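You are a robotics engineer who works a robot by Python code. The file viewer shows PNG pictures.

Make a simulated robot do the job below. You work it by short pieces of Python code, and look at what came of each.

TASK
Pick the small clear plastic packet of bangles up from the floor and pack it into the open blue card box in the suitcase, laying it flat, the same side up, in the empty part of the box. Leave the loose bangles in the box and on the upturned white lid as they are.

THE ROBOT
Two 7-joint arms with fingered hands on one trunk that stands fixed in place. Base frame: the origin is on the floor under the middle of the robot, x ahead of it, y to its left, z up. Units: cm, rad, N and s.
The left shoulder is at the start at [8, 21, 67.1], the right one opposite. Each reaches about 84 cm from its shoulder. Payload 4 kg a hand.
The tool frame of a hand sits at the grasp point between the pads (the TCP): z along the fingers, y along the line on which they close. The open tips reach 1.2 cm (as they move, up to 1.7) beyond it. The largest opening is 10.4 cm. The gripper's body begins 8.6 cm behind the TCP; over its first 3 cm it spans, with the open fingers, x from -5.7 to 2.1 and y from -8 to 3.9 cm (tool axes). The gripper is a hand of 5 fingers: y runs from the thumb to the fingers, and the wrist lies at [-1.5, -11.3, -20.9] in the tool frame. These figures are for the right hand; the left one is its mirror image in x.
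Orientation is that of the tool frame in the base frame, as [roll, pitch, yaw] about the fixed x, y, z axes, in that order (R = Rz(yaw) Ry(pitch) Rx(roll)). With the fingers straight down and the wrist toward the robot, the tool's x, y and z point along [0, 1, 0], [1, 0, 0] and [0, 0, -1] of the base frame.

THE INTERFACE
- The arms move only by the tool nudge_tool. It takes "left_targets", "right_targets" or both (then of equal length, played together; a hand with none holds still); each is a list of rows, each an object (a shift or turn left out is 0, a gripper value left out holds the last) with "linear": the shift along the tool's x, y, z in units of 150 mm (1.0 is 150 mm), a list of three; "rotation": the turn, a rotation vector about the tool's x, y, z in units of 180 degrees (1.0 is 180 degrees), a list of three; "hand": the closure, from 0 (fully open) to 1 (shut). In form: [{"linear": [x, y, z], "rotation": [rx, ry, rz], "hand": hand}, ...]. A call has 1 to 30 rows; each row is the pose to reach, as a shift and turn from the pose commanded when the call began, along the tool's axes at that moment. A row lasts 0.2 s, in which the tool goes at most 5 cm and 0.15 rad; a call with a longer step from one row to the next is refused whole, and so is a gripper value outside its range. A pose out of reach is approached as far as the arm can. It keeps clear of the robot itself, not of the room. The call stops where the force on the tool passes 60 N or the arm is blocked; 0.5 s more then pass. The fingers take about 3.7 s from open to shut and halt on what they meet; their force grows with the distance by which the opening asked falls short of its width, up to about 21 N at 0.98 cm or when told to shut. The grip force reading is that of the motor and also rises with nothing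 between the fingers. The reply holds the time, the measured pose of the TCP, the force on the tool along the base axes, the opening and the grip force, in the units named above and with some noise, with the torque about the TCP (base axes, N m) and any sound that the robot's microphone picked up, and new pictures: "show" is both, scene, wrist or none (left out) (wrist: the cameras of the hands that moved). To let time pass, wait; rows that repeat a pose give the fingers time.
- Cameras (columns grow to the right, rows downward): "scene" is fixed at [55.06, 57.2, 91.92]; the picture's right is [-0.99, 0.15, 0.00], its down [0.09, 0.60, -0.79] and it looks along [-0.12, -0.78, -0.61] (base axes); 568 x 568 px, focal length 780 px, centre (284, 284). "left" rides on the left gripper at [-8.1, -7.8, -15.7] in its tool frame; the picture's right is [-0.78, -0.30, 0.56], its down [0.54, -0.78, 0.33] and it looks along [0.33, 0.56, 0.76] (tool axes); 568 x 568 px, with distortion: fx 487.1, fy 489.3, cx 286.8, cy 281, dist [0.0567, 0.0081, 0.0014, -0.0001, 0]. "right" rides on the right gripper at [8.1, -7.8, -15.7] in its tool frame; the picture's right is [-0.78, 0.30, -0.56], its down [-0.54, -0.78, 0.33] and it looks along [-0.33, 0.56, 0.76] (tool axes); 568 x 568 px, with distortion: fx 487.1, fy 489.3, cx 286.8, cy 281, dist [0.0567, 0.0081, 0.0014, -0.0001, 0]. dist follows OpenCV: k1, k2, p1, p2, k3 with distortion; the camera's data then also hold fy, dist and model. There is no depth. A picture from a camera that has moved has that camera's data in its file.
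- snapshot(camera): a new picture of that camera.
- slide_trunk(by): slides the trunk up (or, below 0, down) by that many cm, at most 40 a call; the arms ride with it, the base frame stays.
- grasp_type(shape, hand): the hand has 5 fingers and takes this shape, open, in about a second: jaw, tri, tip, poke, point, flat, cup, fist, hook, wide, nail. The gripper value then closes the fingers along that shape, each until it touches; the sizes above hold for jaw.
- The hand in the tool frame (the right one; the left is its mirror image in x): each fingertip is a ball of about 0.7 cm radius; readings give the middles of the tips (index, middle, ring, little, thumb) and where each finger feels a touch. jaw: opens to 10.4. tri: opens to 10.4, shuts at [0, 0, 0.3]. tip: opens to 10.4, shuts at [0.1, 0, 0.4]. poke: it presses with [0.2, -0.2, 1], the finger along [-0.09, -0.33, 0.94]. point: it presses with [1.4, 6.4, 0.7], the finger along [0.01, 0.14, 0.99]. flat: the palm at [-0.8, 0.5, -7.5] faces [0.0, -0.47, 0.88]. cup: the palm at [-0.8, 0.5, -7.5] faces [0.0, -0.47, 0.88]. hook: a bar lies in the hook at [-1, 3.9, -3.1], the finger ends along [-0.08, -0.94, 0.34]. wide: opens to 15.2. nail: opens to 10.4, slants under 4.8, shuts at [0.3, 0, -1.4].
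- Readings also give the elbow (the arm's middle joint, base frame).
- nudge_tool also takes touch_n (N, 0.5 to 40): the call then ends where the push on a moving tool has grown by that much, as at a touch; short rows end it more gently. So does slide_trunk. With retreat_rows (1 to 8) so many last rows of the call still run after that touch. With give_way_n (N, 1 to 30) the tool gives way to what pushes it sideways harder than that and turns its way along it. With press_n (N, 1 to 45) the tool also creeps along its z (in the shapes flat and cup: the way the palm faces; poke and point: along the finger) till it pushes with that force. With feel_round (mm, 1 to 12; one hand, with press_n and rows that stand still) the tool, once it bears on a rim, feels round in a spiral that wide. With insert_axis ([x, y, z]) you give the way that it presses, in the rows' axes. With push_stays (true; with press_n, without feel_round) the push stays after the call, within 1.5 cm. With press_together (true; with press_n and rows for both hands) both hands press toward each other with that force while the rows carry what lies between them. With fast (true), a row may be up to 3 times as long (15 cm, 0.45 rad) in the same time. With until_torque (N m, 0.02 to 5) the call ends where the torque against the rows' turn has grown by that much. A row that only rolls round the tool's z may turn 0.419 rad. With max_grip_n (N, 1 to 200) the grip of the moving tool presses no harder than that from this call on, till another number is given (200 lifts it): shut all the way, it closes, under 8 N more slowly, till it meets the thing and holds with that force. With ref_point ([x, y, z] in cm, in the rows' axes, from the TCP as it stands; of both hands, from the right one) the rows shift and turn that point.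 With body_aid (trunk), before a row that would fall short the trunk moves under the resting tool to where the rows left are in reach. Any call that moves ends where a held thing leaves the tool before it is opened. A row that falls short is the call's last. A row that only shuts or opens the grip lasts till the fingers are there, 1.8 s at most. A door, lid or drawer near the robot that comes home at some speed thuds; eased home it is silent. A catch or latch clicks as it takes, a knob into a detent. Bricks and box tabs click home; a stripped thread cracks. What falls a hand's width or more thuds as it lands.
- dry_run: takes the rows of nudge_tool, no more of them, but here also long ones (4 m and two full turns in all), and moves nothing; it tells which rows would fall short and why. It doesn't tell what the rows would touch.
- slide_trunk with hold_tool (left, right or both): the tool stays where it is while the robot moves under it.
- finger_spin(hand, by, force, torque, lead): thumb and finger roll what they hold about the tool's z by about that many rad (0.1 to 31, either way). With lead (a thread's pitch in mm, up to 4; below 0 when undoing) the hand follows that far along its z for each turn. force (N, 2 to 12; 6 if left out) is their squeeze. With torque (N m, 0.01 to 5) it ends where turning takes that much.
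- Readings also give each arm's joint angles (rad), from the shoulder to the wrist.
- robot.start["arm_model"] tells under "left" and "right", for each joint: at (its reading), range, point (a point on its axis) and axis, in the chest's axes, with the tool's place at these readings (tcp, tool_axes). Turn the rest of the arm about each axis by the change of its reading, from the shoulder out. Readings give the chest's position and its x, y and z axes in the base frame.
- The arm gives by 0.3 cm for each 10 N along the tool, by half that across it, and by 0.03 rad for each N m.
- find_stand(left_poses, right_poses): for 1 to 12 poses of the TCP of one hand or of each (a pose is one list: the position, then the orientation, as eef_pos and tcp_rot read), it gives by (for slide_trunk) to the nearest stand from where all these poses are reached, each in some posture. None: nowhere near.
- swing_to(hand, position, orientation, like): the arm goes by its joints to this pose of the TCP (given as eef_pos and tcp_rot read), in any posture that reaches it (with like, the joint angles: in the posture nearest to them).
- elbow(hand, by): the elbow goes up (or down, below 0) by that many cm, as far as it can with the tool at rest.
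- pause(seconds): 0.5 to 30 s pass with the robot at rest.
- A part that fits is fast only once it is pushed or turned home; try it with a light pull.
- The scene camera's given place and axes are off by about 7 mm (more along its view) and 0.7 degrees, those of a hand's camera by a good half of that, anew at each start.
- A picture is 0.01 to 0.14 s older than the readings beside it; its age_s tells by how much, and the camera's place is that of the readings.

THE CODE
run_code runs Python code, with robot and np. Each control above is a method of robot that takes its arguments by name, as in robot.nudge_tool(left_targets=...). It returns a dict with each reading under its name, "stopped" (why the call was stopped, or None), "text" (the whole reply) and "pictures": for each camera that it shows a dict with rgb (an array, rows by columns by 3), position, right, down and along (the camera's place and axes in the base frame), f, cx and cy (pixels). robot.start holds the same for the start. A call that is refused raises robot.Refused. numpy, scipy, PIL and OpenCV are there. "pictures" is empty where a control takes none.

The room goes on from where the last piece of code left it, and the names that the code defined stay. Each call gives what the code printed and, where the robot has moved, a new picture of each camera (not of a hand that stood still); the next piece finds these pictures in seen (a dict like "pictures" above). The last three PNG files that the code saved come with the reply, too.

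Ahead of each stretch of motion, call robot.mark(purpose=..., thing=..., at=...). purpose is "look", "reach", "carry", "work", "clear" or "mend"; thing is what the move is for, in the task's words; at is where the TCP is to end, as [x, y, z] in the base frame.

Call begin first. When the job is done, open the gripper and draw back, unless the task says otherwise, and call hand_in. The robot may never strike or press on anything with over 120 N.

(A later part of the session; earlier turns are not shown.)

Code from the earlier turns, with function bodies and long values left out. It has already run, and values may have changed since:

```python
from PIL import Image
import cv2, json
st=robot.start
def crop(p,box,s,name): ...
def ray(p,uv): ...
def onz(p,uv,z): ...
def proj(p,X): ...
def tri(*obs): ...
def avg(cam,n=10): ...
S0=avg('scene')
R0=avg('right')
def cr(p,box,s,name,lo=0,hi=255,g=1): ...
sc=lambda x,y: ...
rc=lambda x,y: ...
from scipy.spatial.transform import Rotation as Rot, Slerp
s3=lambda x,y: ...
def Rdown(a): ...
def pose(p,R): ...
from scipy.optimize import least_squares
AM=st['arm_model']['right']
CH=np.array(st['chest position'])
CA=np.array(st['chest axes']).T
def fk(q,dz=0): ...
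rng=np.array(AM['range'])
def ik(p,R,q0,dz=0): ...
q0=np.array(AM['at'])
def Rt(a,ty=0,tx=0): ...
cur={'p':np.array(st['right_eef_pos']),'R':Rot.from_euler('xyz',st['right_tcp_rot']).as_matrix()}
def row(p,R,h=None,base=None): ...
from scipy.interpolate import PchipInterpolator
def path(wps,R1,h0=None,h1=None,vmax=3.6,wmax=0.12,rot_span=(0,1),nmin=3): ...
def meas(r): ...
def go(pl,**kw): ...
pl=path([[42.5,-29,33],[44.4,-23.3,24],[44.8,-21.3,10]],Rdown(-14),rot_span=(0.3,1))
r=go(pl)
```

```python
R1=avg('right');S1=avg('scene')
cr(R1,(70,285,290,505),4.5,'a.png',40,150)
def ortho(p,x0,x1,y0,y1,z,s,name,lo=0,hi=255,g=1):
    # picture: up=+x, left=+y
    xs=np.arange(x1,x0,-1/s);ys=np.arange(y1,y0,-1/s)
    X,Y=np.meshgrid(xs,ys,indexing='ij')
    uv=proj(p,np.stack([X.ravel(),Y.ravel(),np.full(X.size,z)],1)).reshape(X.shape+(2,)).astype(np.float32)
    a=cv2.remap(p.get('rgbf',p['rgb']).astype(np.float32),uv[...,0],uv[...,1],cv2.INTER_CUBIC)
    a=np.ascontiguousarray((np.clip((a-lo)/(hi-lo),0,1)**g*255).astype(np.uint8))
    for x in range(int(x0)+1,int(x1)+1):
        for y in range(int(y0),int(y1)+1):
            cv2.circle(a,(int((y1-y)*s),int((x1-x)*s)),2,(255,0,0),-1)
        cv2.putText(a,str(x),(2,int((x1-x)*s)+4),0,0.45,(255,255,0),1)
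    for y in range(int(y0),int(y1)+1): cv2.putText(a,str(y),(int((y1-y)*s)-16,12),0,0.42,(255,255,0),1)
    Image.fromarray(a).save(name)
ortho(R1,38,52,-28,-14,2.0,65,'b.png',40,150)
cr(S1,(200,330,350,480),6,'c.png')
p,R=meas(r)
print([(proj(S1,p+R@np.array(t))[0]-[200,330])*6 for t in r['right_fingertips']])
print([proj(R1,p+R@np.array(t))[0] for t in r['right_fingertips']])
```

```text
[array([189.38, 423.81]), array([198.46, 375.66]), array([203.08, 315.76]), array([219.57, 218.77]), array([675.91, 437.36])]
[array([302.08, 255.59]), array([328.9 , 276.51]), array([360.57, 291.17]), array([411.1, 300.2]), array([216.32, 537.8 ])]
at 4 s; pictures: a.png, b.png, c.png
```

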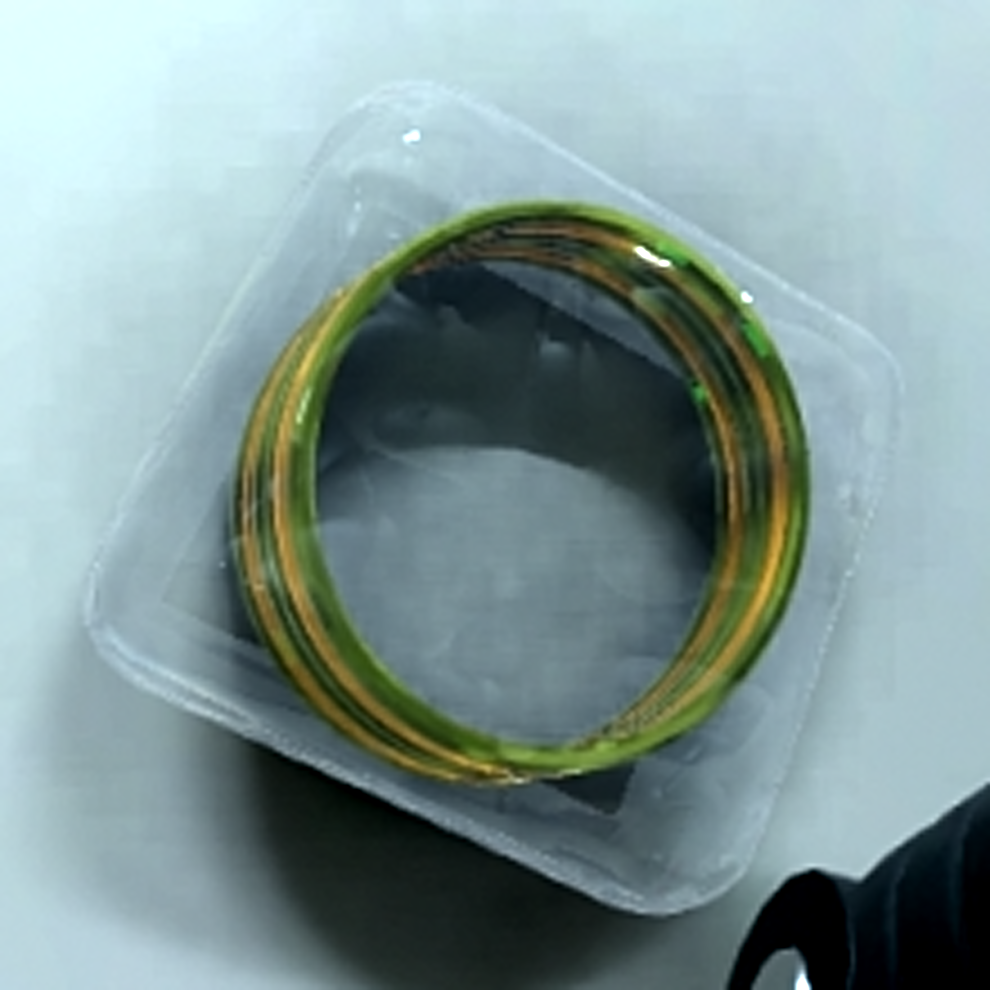

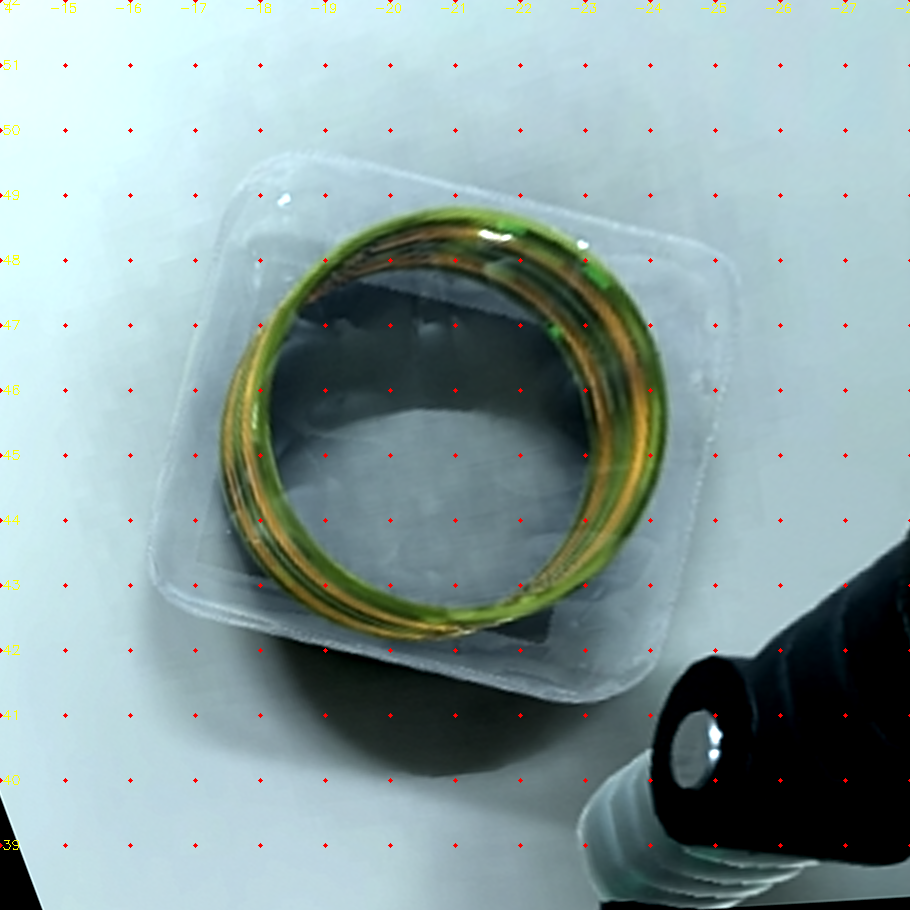

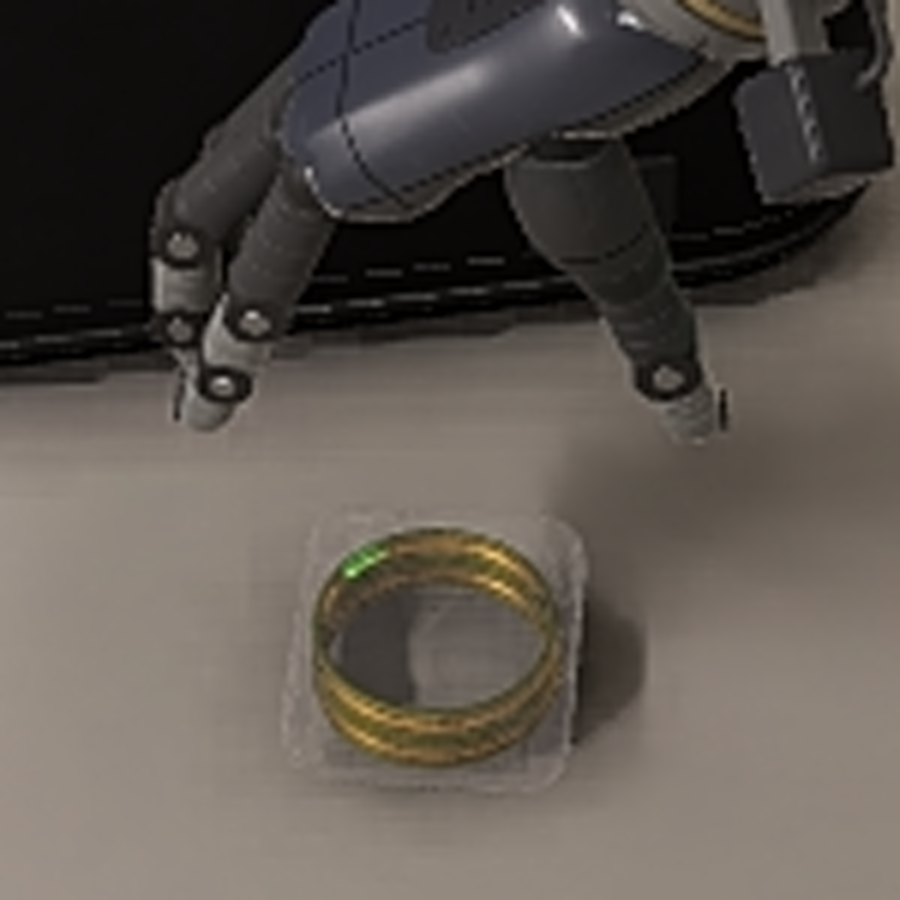

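```python
Rg=Rdown(-13.2)
off=np.array([0.05,0.15,-0.05])
pg=np.array([45.4,-20.95,2.05])+0.5*Rg[:,0]-off
robot.mark(purpose='reach',thing='small clear plastic packet of bangles',at=list(map(float,pg)))
pl=path([[pg[0],pg[1],5.0],pg],Rg,0,0.08,vmax=1.8)
r=go(pl)
if not r['stopped']:
    r=go([(pg,Rg,1.0)],max_grip_n=8)
```

```text
time_s: 5.6
left_eef_pos: [35.74, -5.39, 39.82]
left_force: [0.3, -0.7, 0.3]
right_eef_pos: [45.53, -20.57, 2.31]
right_tcp_rot: [-3.14, -0.002, 1.338]
right_force: [0.6, 0.2, -0.6]
right_wrist_torque: [-0.01, 0.01, -0.01]
right_gripper_width: 9.7
right_grasp_force: 0.0
right_shape: jaw
right_fingertips: [[0.62, 5.07, 0.48], [-1.11, 5.64, 0.34], [-2.7, 5.56, -0.04], [-4.31, 5.37, -1.62], [-0.08, -5.48, 0.23]]
right_joint angles: [0.251, 0.051, -0.346, 0.981, -0.422, -0.445, 0.66]
right_elbow: [7.39, -21.46, 37.02]
right joints allow a turn about the tool's z of: [1.571, 0.0]
trunk travel left (down, up): [-4.6, 79.4]
chest position: [0.06, -0.06, 67.0]
chest axes: [[1.0, 0.0, -0.0016], [0.0, 1.0, 0.0006], [0.0016, -0.0006, 1.0]]
time_s: 7.5
left_eef_pos: [35.74, -5.39, 39.82]
left_force: [-0.1, 0.0, 0.1]
right_eef_pos: [45.54, -20.57, 2.35]
right_tcp_rot: [-3.141, -0.002, 1.338]
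right_force: [0.2, -0.1, 0.4]
right_mean force: [0.04, -0.16, 0.06]
right_wrist_torque: [-0.03, -0.05, -0.01]
right_gripper_width: 7.27
right_grasp_force: 8.4
right_shape: jaw
right_fingertips: [[0.51, 4.9, 0.62], [-1.09, 4.33, 0.46], [-2.65, 4.33, -0.02], [-4.23, 4.13, -1.14], [0.15, -3.59, 0.33]]
right_touch: [-, [-1.1, 3.82, 0.5], -, -, [0.15, -3.0, 0.55]]
right_joint angles: [0.251, 0.051, -0.346, 0.983, -0.424, -0.445, 0.66]
right_elbow: [7.39, -21.46, 37.02]
right joints allow a turn about the tool's z of: [1.571, 0.0]
trunk travel left (down, up): [-4.6, 79.4]
chest position: [0.05, -0.06, 67.0]
chest axes: [[1.0, 0.0, -0.0016], [0.0, 1.0, 0.0006], [0.0016, -0.0006, 1.0]]
at 8 s; pictures: scene, right
```

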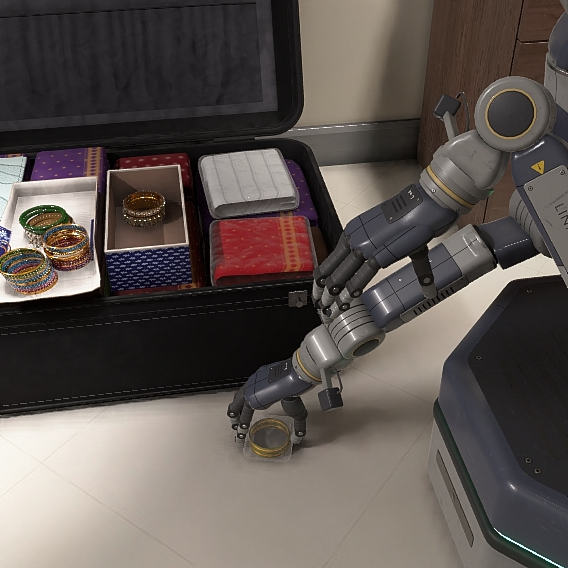

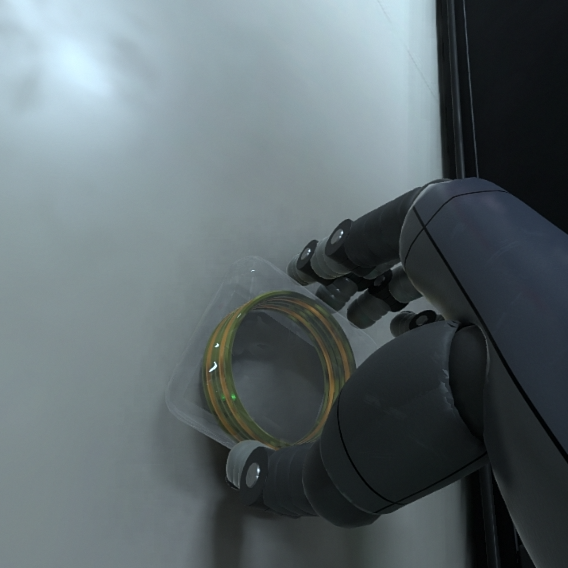

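```python
R2=avg('right');S2=avg('scene')
print(robot.snapshot(camera='right')['text'])
cr(R2,(150,210,450,530),3.2,'a.png',10,130)
ortho(R2,38,52,-28,-14,2.0,65,'b.png',10,130)
cr(S2,(215,380,325,480),9,'c.png',20,170)
```

```text
taken
at 8 s; pictures: a.png, b.png, c.png
```

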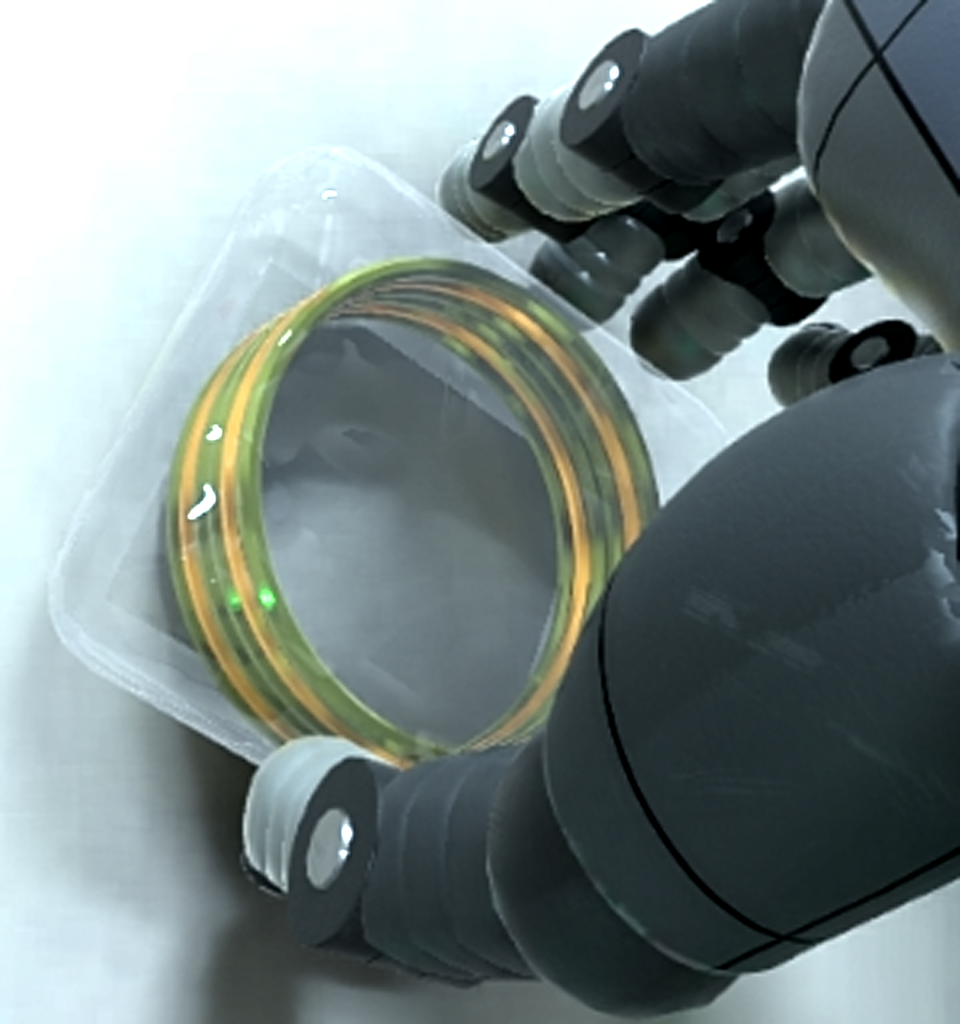

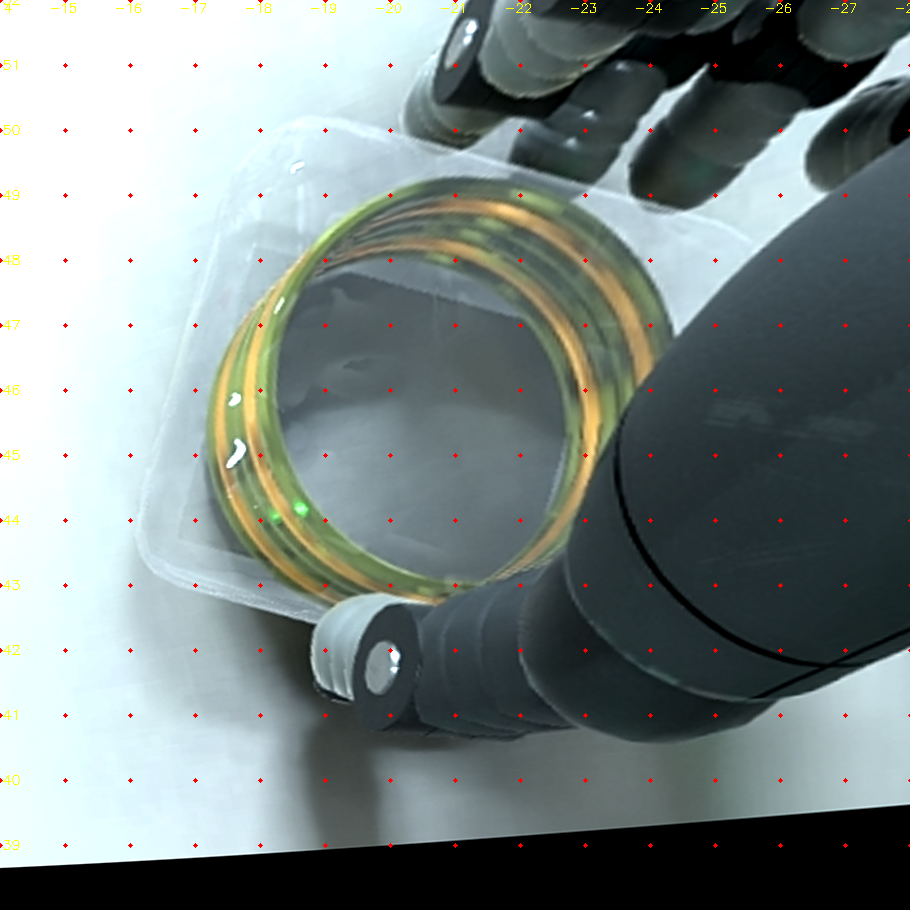

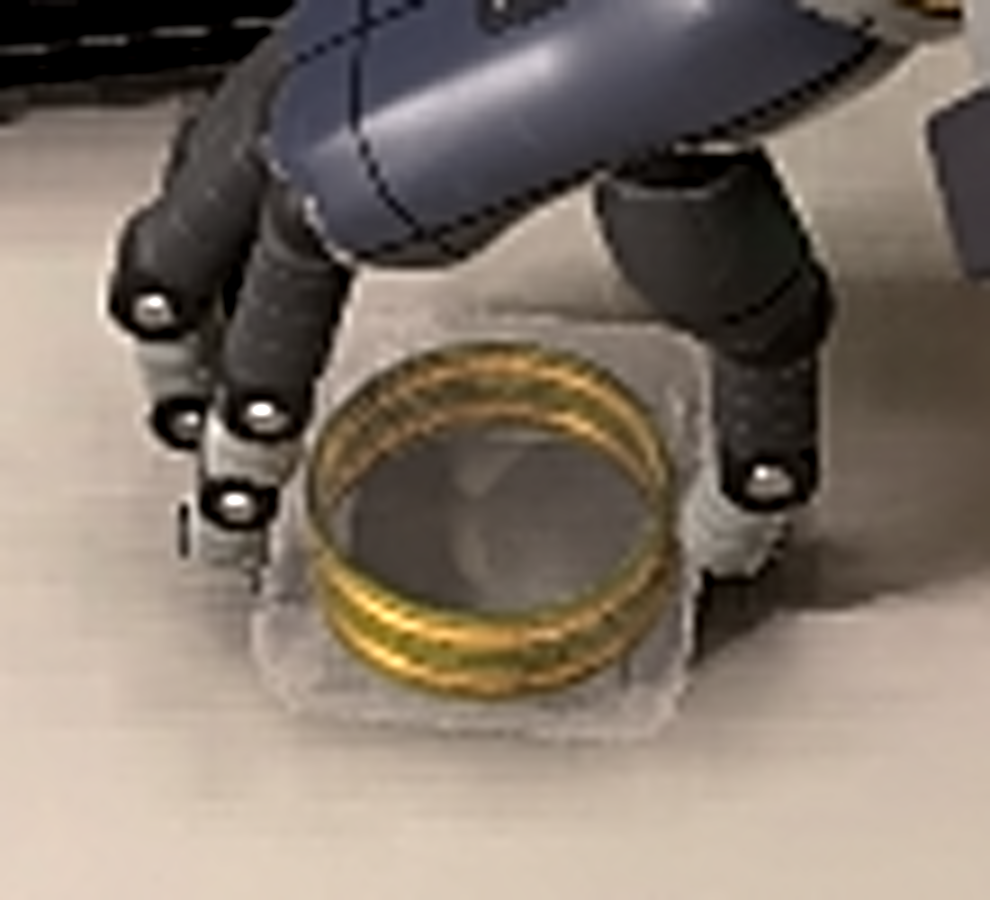

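```python
zg=meas(r)[0][2]
robot.mark(purpose='carry',thing='small clear plastic packet of bangles',at=[45.8,-21.0,7.0])
r=go(path([[pg[0],pg[1],3.5],[45.8,-21.0,7.0]],Rg,vmax=1.3),max_grip_n=10)
R3=avg('right',5)
cr(R3,(150,210,450,530),3.2,'a.png',10,130)
```

```text
time_s: 9.0
left_eef_pos: [35.74, -5.39, 39.82]
left_force: [0.1, -0.3, 0.1]
right_eef_pos: [46.01, -20.92, 7.12]
right_tcp_rot: [-3.14, -0.002, 1.338]
right_force: [-1.0, 0.2, -0.5]
right_wrist_torque: [0.0, 0.01, 0.02]
right_gripper_width: 7.05
right_grasp_force: 10.3
right_shape: jaw
right_fingertips: [[0.54, 4.64, 0.53], [-1.09, 4.11, 0.42], [-2.73, 4.18, 0.04], [-4.2, 4.21, -1.16], [0.15, -3.59, 0.33]]
right_touch: [-, [-1.1, 3.83, 0.5], [-2.69, 3.64, 0.25], -, [0.12, -3.09, 0.5]]
right_joint angles: [0.278, -0.007, -0.319, 1.211, -0.295, -0.597, 0.468]
right_elbow: [5.87, -21.21, 36.97]
right joints allow a turn about the tool's z of: [2.094, 0.0]
trunk travel left (down, up): [-4.6, 79.4]
chest position: [0.06, -0.06, 67.0]
chest axes: [[1.0, 0.0, -0.0016], [0.0, 1.0, 0.0006], [0.0016, -0.0006, 1.0]]
at 9 s; pictures: scene, right, a.png
```

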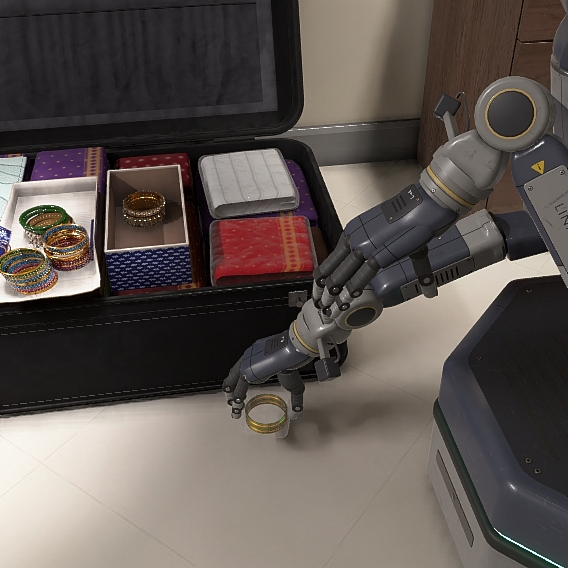

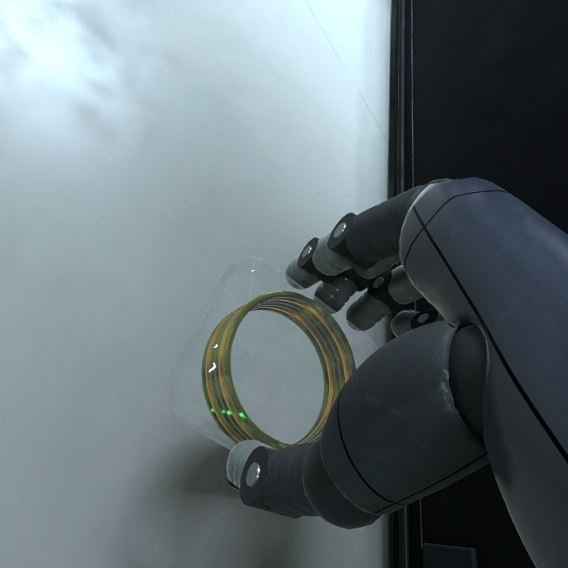

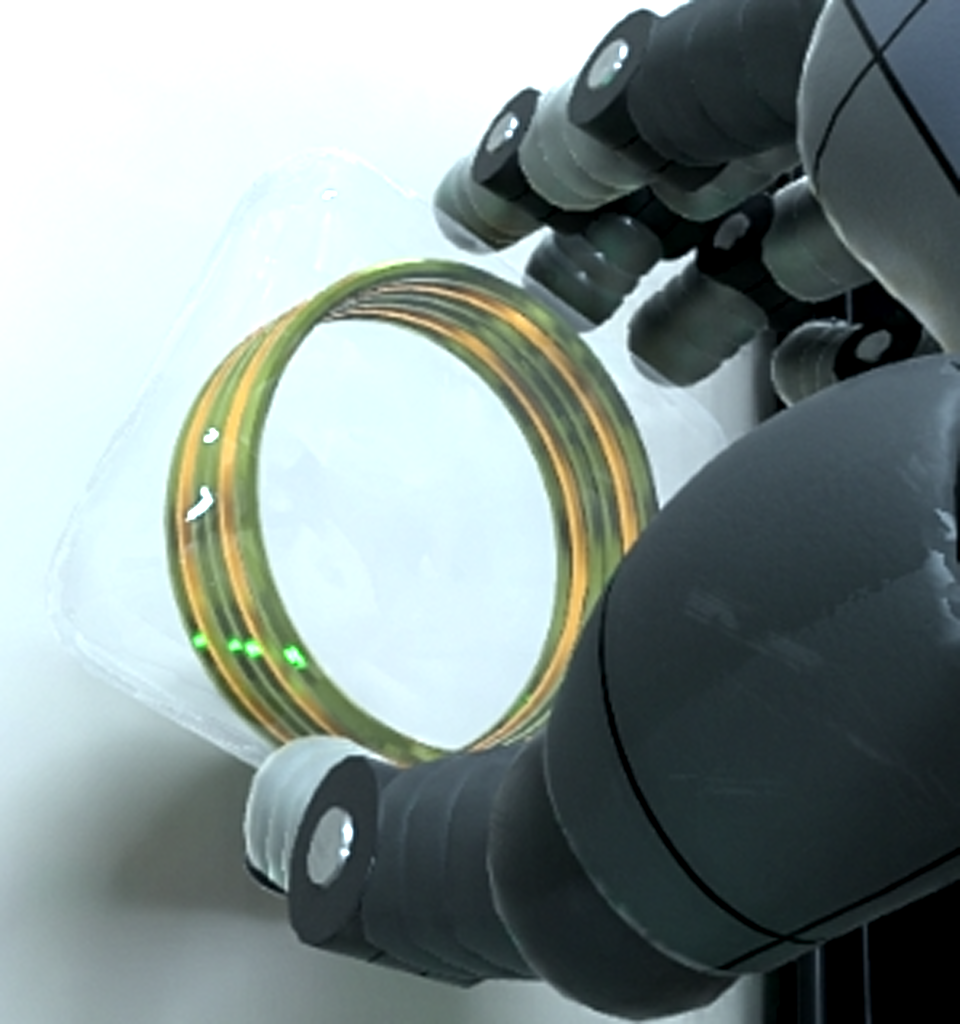

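```python
print('lid stacks',tri((S0,(43,216)),(R0,(368,68))),tri((S0,(66,236)),(R0,(308,22))))
Rp=Rdown(-89)
pl=path([[49,-22.3,20],[52,-26.3,29],[57.5,-37,32.6],[62.1,-46.6,31]],Rp,vmax=3.0,wmax=0.125,rot_span=(0.28,1))
q=np.array(r['right_joint angles'])
for a in pl[::2]:
    q,e=ik(a[0],a[1],q);pts=fk(q)[2]
    print(a[0],'cam',a[0]+a[1]@[8.1,-7.8,-15.7],'little',a[0]+a[1]@[-5.8,6,0],'wrist',pts[5],'%.2f'%e)
d=robot.dry_run(right_targets=[row(*a) for a in pl])['text'];print(len(pl),d)
if d.startswith('every'):
    robot.mark(purpose='carry',thing='small clear plastic packet of bangles',at=[62.1,-46.6,31])
    r=go(pl)
```

```text
lid stacks (array([ 75.75, -45.5 ,  28.4 ]), [0.23, 0.23]) (array([ 71.77, -37.97,  29.67]), [0.02, 0.02])
[ 45.9  -21.     7.47] cam [ 40.15 -11.33  23.17] little [ 50.41 -28.02   7.47] wrist [ 34.51 -19.86  28.39] 0.00
[ 46.42 -21.08   9.89] cam [ 40.67 -11.41  25.59] little [ 50.93 -28.09   9.89] wrist [ 35.03 -19.94  30.81] 0.00
[ 47.43 -21.44  14.18] cam [ 41.69 -11.77  29.88] little [ 51.95 -28.46  14.18] wrist [ 36.05 -20.3   35.1 ] 0.00
[ 48.8  -22.18  19.29] cam [ 43.05 -12.51  34.99] little [ 53.31 -29.2   19.29] wrist [ 37.41 -21.04  40.21] 0.00
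[ 50.25 -23.63  24.63] cam [ 46.46 -13.04  40.33] little [ 53.34 -31.38  24.63] wrist [ 39.29 -20.33  45.55] 0.00
[ 51.93 -26.19  28.9 ] cam [ 50.45 -15.04  44.6 ] little [ 53.32 -34.42  28.9 ] wrist [ 41.9  -20.66  49.82] 0.00
[ 54.13 -30.14  31.13] cam [ 55.03 -18.93  46.83] little [ 53.76 -38.48  31.13] wrist [ 45.49 -22.62  52.05] 0.00
[ 56.65 -35.26  32.48] cam [ 59.88 -24.49  48.18] little [ 54.53 -43.33  32.48] wrist [ 49.78 -26.1   53.4 ] 0.00
[ 59.01 -40.09  32.47] cam [ 64.44 -30.24  48.17] little [ 55.25 -47.53  32.47] wrist [ 54.23 -29.68  53.39] 0.00
[ 60.88 -44.    31.82] cam [ 67.91 -35.22  47.52] little [ 55.91 -50.7   31.82] wrist [ 57.94 -32.93  52.74] 0.00
[ 61.9  -46.18  31.16] cam [ 69.72 -38.1   46.86] little [ 56.32 -52.38  31.16] wrist [ 60.01 -34.88  52.07] 0.00
22 every row is in reach
right fingertips at the last pose, as now bent (base frame): [[62.7, -51.1, 30.5], [61.1, -50.8, 30.7], [59.5, -50.8, 31.1], [58.0, -50.8, 32.3], [62.2, -42.9, 30.8]]
time_s: 14.2
left_eef_pos: [35.74, -5.41, 39.82]
left_force: [0.3, -0.2, 0.0]
right_eef_pos: [62.18, -46.53, 31.18]
right_tcp_rot: [-3.14, -0.003, 0.019]
right_force: [-0.3, 0.5, -0.2]
right_wrist_torque: [0.04, 0.0, 0.01]
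right_gripper_width: 7.04
right_grasp_force: 9.7
right_shape: jaw
right_fingertips: [[0.54, 4.64, 0.53], [-1.09, 4.11, 0.42], [-2.73, 4.18, 0.04], [-4.34, 4.24, -1.12], [0.0, -3.58, 0.26]]
right_touch: [-, [-1.12, 3.77, 0.5], [-2.7, 3.61, 0.13], -, [-0.02, -3.11, 0.45]]
right_joint angles: [0.304, 1.005, -0.12, 0.606, -0.524, -1.443, 1.347]
right_elbow: [30.92, -28.36, 49.34]
right joints allow a turn about the tool's z of: [0.349, -2.269]
trunk travel left (down, up): [-4.6, 79.4]
chest position: [0.05, -0.21, 67.09]
chest axes: [[1.0, 0.0, -0.0026], [0.0, 1.0, 0.0012], [0.0026, -0.0012, 1.0]]
at 14 s; pictures: scene, right
```

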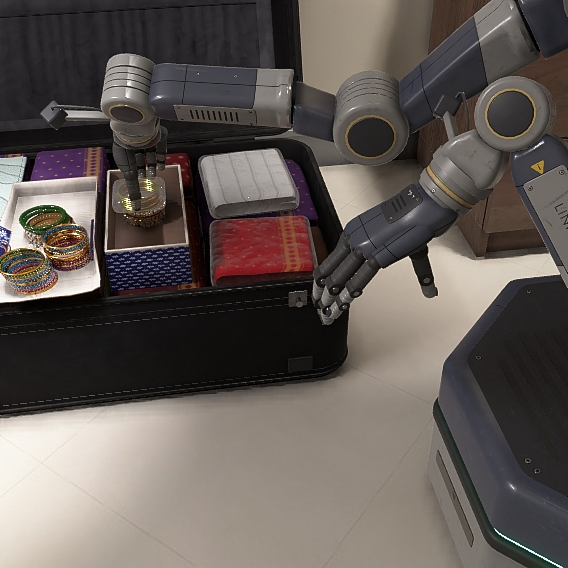

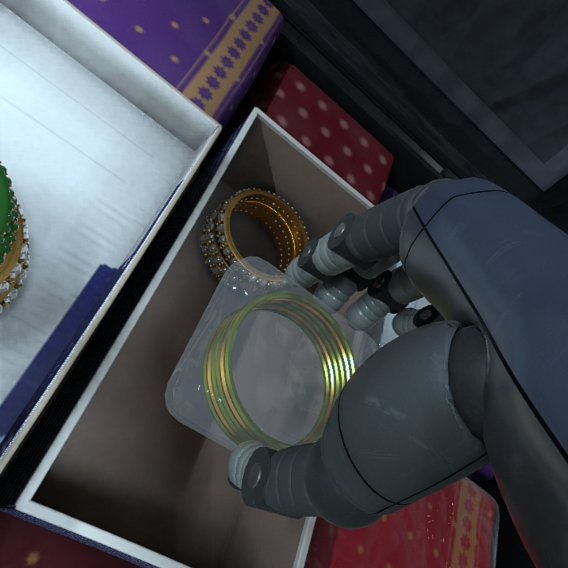

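```python
R4=avg('right');S4=avg('scene')
print(tri((R4,(15,508)),(R0,rc(360,103))),tri((R4,(15,508)),(R0,rc(360,103)),(S0,np.array(sc(146,670))-[2.7,-3.4])))
print(tri((R4,(256,107)),(S0,np.array(sc(165,182))-[2.7,-3.4])))
print('stack top',tri((R4,(264,236)),(S0,np.array(sc(385,375))-[2.7,-3.4])))
ortho(R4,52,72,-66,-36,25.5,36,'a.png',0,200,0.7)
ortho(R4,52,72,-66,-36,31.18-0.15,36,'b.png',0,200,0.7)
cr(S4,(30,40,230,310),4,'c.png',0,255,0.6)
```

```text
(array([ 67.36, -39.4 ,  25.66]), [0.14, 0.14]) (array([ 67.48, -39.34,  25.27]), [0.27, 0.25, 0.27])
(array([ 67.65, -65.44,  24.22]), [0.37, 0.37])
stack top (array([ 61.92, -60.25,  20.2 ]), [0.23, 0.23])
at 14 s; pictures: a.png, b.png, c.png
```

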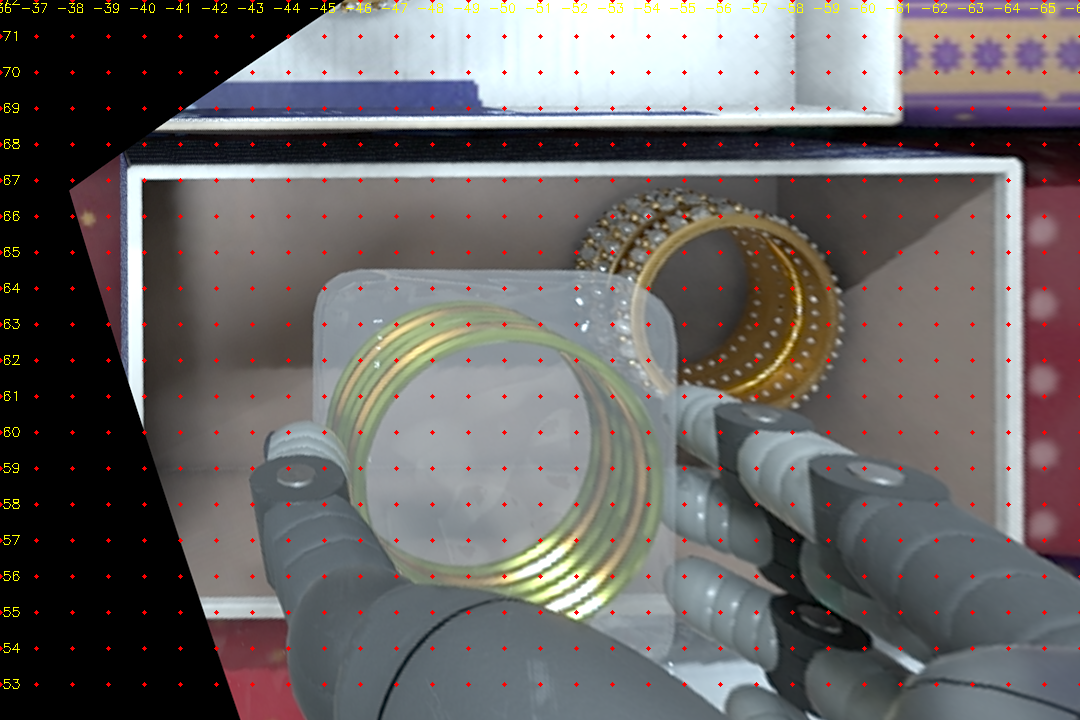

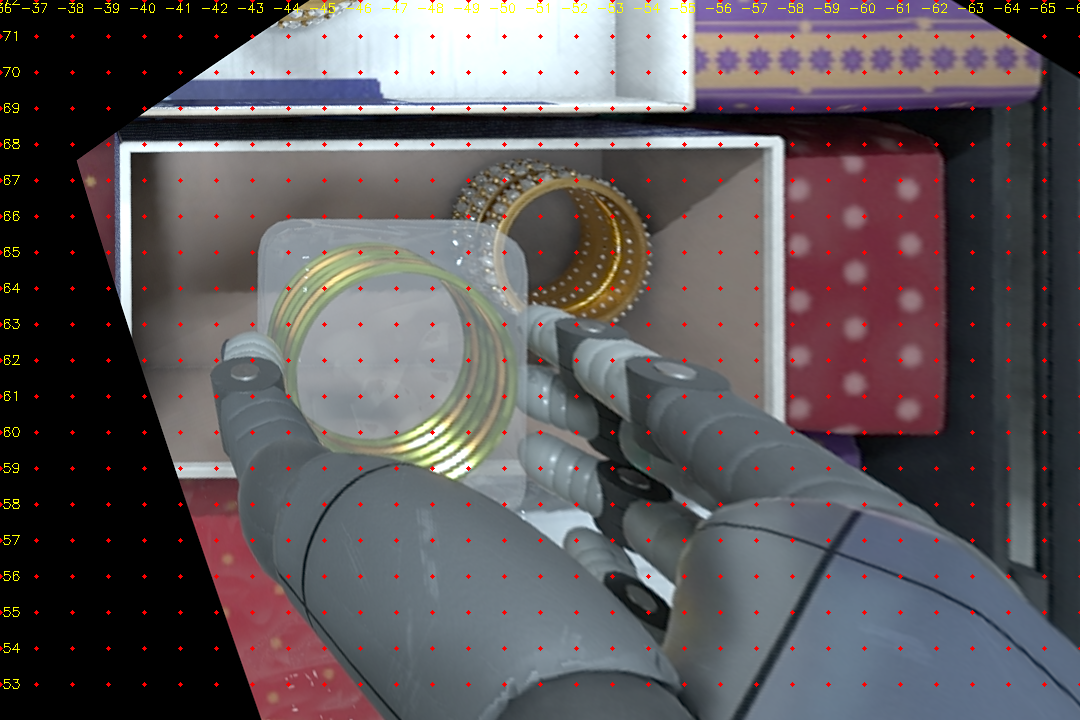

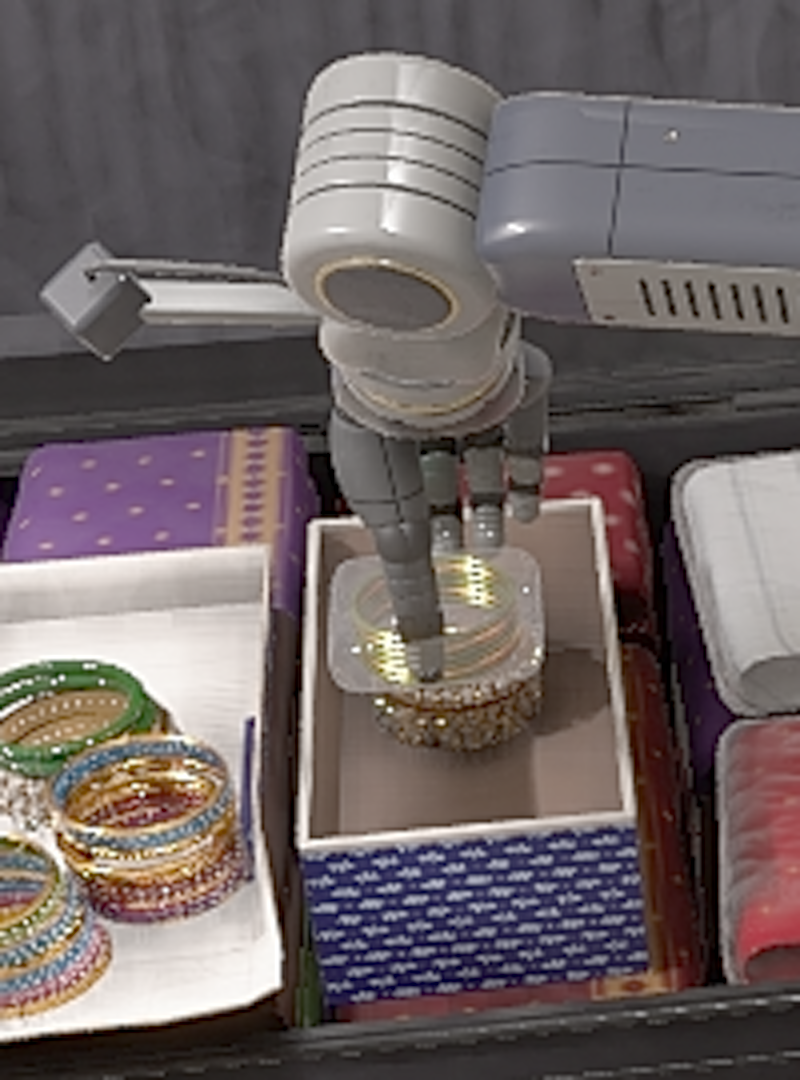

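```python
robot.mark(purpose='carry',thing='small clear plastic packet of bangles',at=[62.1,-47.2,20.9])
z0=meas(r)[0][2]
r=robot.slide_trunk(by=-4.4)
print(r['stopped'],r['right_eef_pos'],r['right_force'],r['chest position'])
cur['p']=cur['p']+[0,0,-4.4]
Rp=Rdown(-89.3)
pl=path([[62.08,-47.15,24.5],[62.08,-47.25,22.5]],Rp,vmax=1.0)
d=robot.dry_run(right_targets=[row(*a) for a in pl]+[row([62.08,-47.25,20],Rp)])['text'];print(d)
if not r['stopped'] and d.startswith('every'):
    r=go(pl,touch_n=3)
```

```text
None [62.01, -46.59, 26.86] [-0.2, 0.6, -0.3] [0.12, -0.07, 62.76]
every row is in reach
right fingertips at the last pose, as now bent (base frame): [[62.7, -51.8, 19.6], [61.1, -51.4, 19.8], [59.5, -51.4, 20.2], [57.9, -51.5, 21.4], [62.1, -43.6, 19.9]]
time_s: 17.5
left_eef_pos: [35.71, -5.5, 35.36]
left_force: [0.0, -0.1, 0.1]
right_eef_pos: [61.96, -47.12, 22.84]
right_tcp_rot: [-3.139, 0.001, 0.01]
right_force: [0.2, -1.2, -0.5]
right_wrist_torque: [0.01, -0.03, -0.01]
right_gripper_width: 7.04
right_grasp_force: 9.9
right_shape: jaw
right_fingertips: [[0.54, 4.64, 0.53], [-1.09, 4.11, 0.42], [-2.73, 4.18, 0.04], [-4.34, 4.24, -1.12], [0.0, -3.58, 0.26]]
right_touch: [-, [-1.1, 3.73, 0.55], [-2.69, 3.57, 0.2], -, [0.04, -3.06, 0.47]]
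right_joint angles: [0.312, 1.012, -0.148, 0.459, -0.511, -1.332, 1.428]
right_elbow: [31.03, -28.68, 45.04]
right joints allow a turn about the tool's z of: [0.175, -2.094]
trunk travel left (down, up): [-0.2, 83.8]
chest position: [0.12, -0.08, 62.75]
chest axes: [[1.0, 0.0, -0.0026], [0.0, 1.0, 0.0012], [0.0026, -0.0012, 1.0]]
at 18 s; pictures: scene, right, left
```

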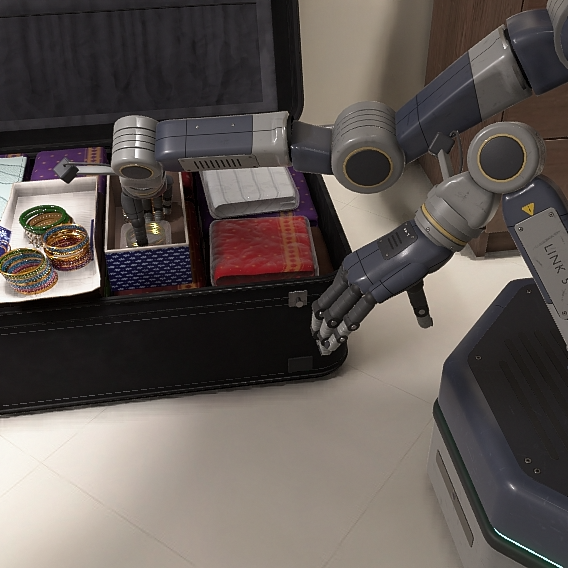

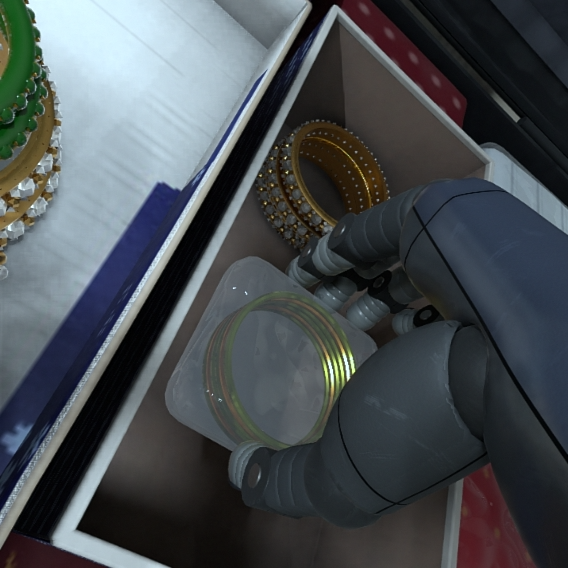

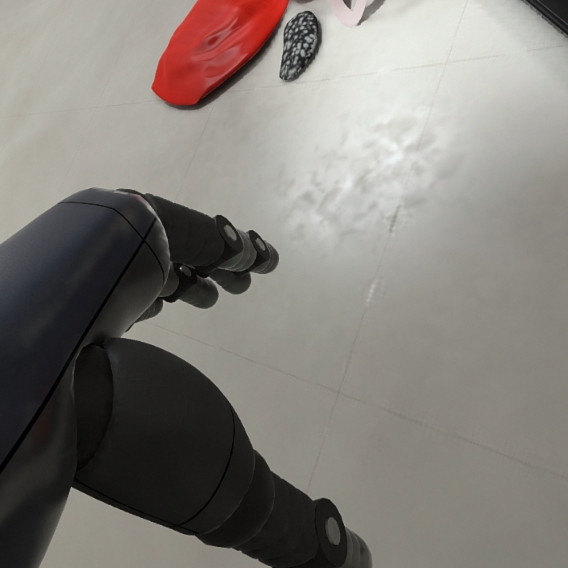

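```python
p0=cur['p'].copy()
dz=[0.4,0.8,1.15,1.4,1.6,1.8,2.0,2.2,2.4,2.6,2.8]
r=go([(p0+[0,0,-d],Rp,None) for d in dz],touch_n=2.0)
R5=avg('right',5)
cr(R5,(100,100,500,568),2.2,'a.png',0,160,0.7)
```

```text
time_s: 20.2
left_eef_pos: [35.71, -5.49, 35.35]
left_force: [0.0, 0.5, 0.6]
right_eef_pos: [62.15, -47.26, 20.33]
right_tcp_rot: [-3.139, 0.001, 0.01]
right_force: [0.5, 0.2, 1.2]
right_wrist_torque: [0.0, 0.01, -0.02]
right_gripper_width: 7.04
right_grasp_force: 10.0
right_shape: jaw
right_fingertips: [[0.54, 4.64, 0.53], [-1.09, 4.11, 0.42], [-2.73, 4.18, 0.04], [-4.34, 4.24, -1.12], [0.0, -3.58, 0.26]]
right_touch: [-, [-1.07, 3.77, 0.52], [-2.73, 3.58, 0.17], -, [0.06, -3.07, 0.47]]
right_joint angles: [0.304, 1.035, -0.154, 0.339, -0.52, -1.25, 1.485]
right_elbow: [31.49, -28.86, 45.59]
right joints allow a turn about the tool's z of: [0.0, -2.094]
trunk travel left (down, up): [-0.2, 83.8]
chest position: [0.11, -0.07, 62.75]
chest axes: [[1.0, 0.0, -0.0025], [0.0, 1.0, 0.0011], [0.0025, -0.0011, 1.0]]
stopped in row 11 (right hand): the force on the tool changed by as much as was asked; the commanded pose now lies on the row's line, as far along as the tool got
at 20 s; pictures: scene, right, a.png
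```

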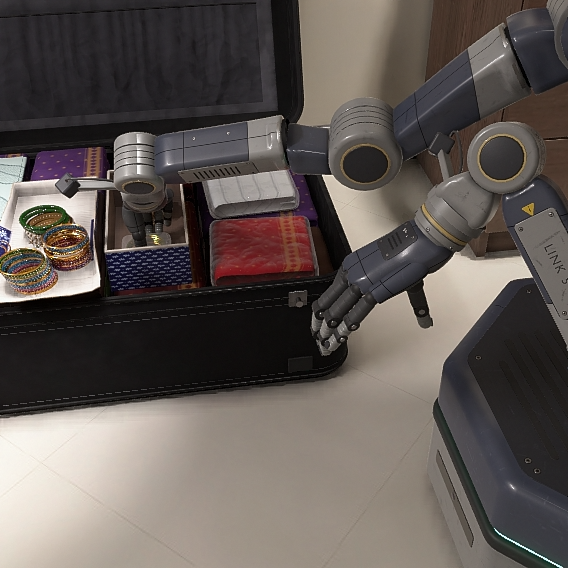

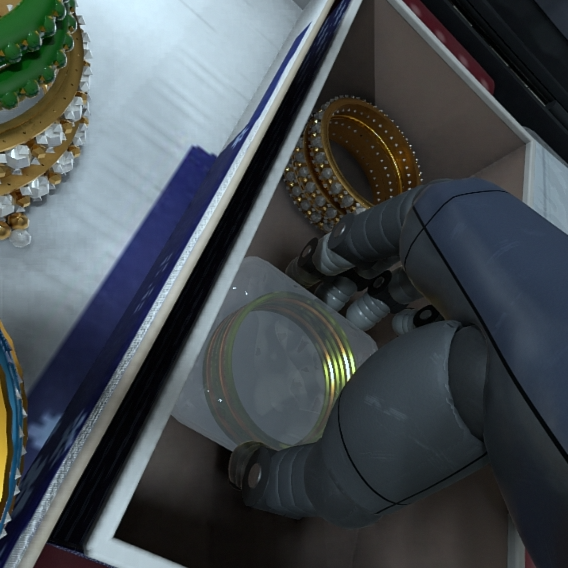

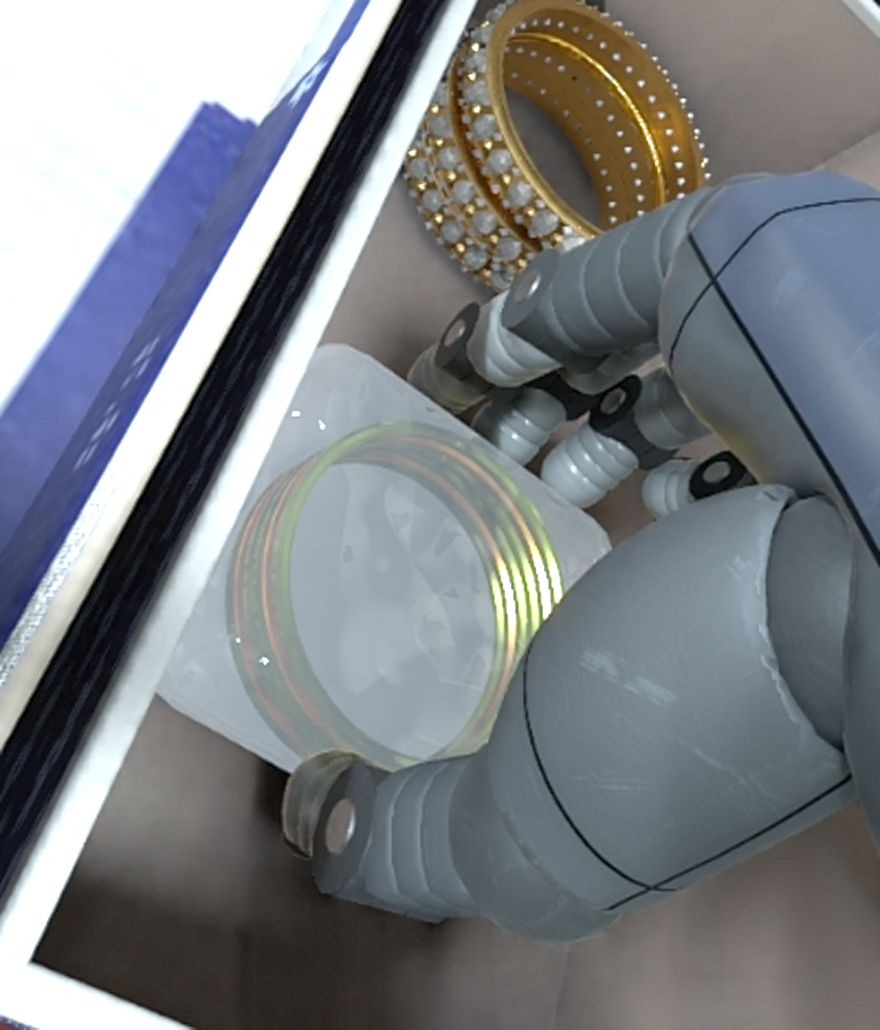

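```python
robot.mark(purpose='clear',thing='small clear plastic packet of bangles',at=list(map(float,cur['p'])))
r=go([(cur['p'].copy(),cur['R'].copy(),0.15)])
```

```text
time_s: 21.7
left_eef_pos: [35.71, -5.5, 35.36]
left_force: [-0.6, 1.0, 0.4]
right_eef_pos: [62.2, -47.25, 20.34]
right_tcp_rot: [-3.139, 0.001, 0.01]
right_force: [0.1, -0.2, 0.5]
right_mean force: [0.15, -0.08, 0.32]
right_wrist_torque: [0.01, 0.02, 0.04]
right_gripper_width: 8.87
right_grasp_force: 0.1
right_shape: jaw
right_fingertips: [[0.53, 5.1, 0.38], [-1.09, 5.08, 0.37], [-2.73, 5.06, -0.05], [-4.3, 5.2, -1.62], [0.01, -5.18, 0.27]]
right_joint angles: [0.305, 1.031, -0.154, 0.342, -0.52, -1.251, 1.484]
right_elbow: [31.48, -28.73, 45.4]
right joints allow a turn about the tool's z of: [0.0, -2.094]
trunk travel left (down, up): [-0.2, 83.8]
chest position: [0.12, -0.07, 62.76]
chest axes: [[1.0, 0.0, -0.0025], [0.0, 1.0, 0.0012], [0.0025, -0.0012, 1.0]]
at 22 s; pictures: scene, right
```

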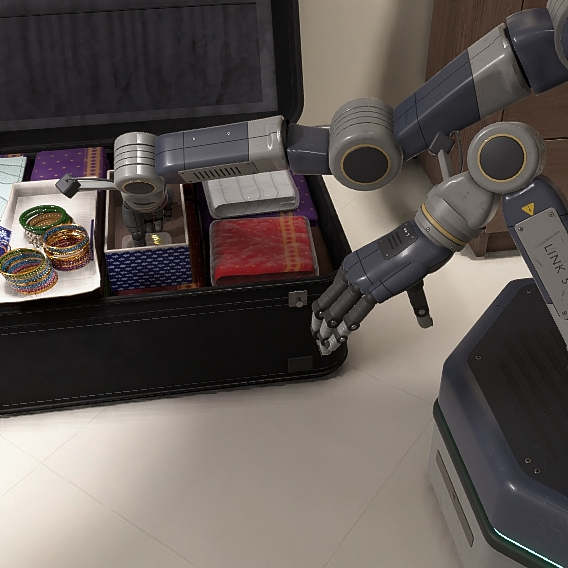

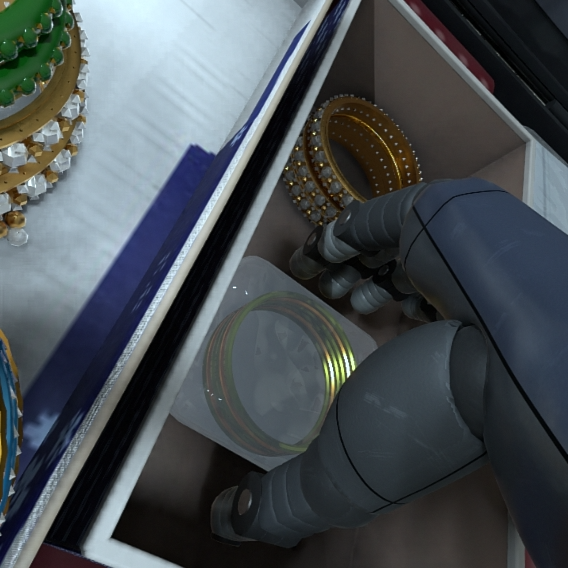

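```python
p0=cur['p'].copy()
pe=[54,-45,39]
pl=path([p0+[0,0,4],p0+[0,0,9.5],pe],cur['R'],vmax=2.6)
pl=[(p,R,0.15 if p[2]<30 else 0.0) for p,R,_ in pl]
d=robot.dry_run(right_targets=[row(*a) for a in pl])['text'];print(d)
if d.startswith('every'):
    robot.mark(purpose='clear',thing='small clear plastic packet of bangles',at=pe)
    r=go(pl)
    R6=avg('right',6);S6=avg('scene',6)
    a=cr(S0,(0,140,220,310),3,None,0,255,0.7);b=cr(S6,(0,140,220,310),3,None,0,255,0.7)
    Image.fromarray(np.vstack([a,b])).save('a.png')
    ortho(R6,52,72,-66,-36,20.3,36,'b.png',0,200,0.7)
```

```text
every row is in reach
right fingertips at the last pose, as now bent (base frame): [[54.6, -50.0, 38.7], [52.9, -50.0, 38.7], [51.3, -50.0, 39.1], [49.7, -50.2, 40.7], [53.9, -39.7, 38.8]]
time_s: 24.6
left_eef_pos: [35.71, -5.5, 35.36]
left_force: [-0.3, -0.2, -0.1]
right_eef_pos: [53.7, -44.76, 39.05]
right_tcp_rot: [-3.139, -0.001, 0.01]
right_force: [-0.1, 0.0, -0.2]
right_wrist_torque: [-0.02, 0.0, -0.02]
right_gripper_width: 9.84
right_grasp_force: 0.0
right_shape: jaw
right_fingertips: [[0.52, 5.66, 0.3], [-1.18, 5.91, 0.43], [-2.7, 5.92, -0.06], [-4.17, 5.38, -1.67], [-0.11, -6.01, 0.26]]
right_joint angles: [0.361, 0.881, -0.145, 1.278, -0.538, -1.909, 1.058]
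right_elbow: [28.51, -29.16, 42.25]
right joints allow a turn about the tool's z of: [1.222, -3.142]
trunk travel left (down, up): [-0.2, 83.8]
chest position: [0.1, -0.07, 62.75]
chest axes: [[1.0, 0.0, -0.0023], [0.0, 1.0, 0.0011], [0.0023, -0.0011, 1.0]]
at 25 s; pictures: scene, right, a.png, b.png
```

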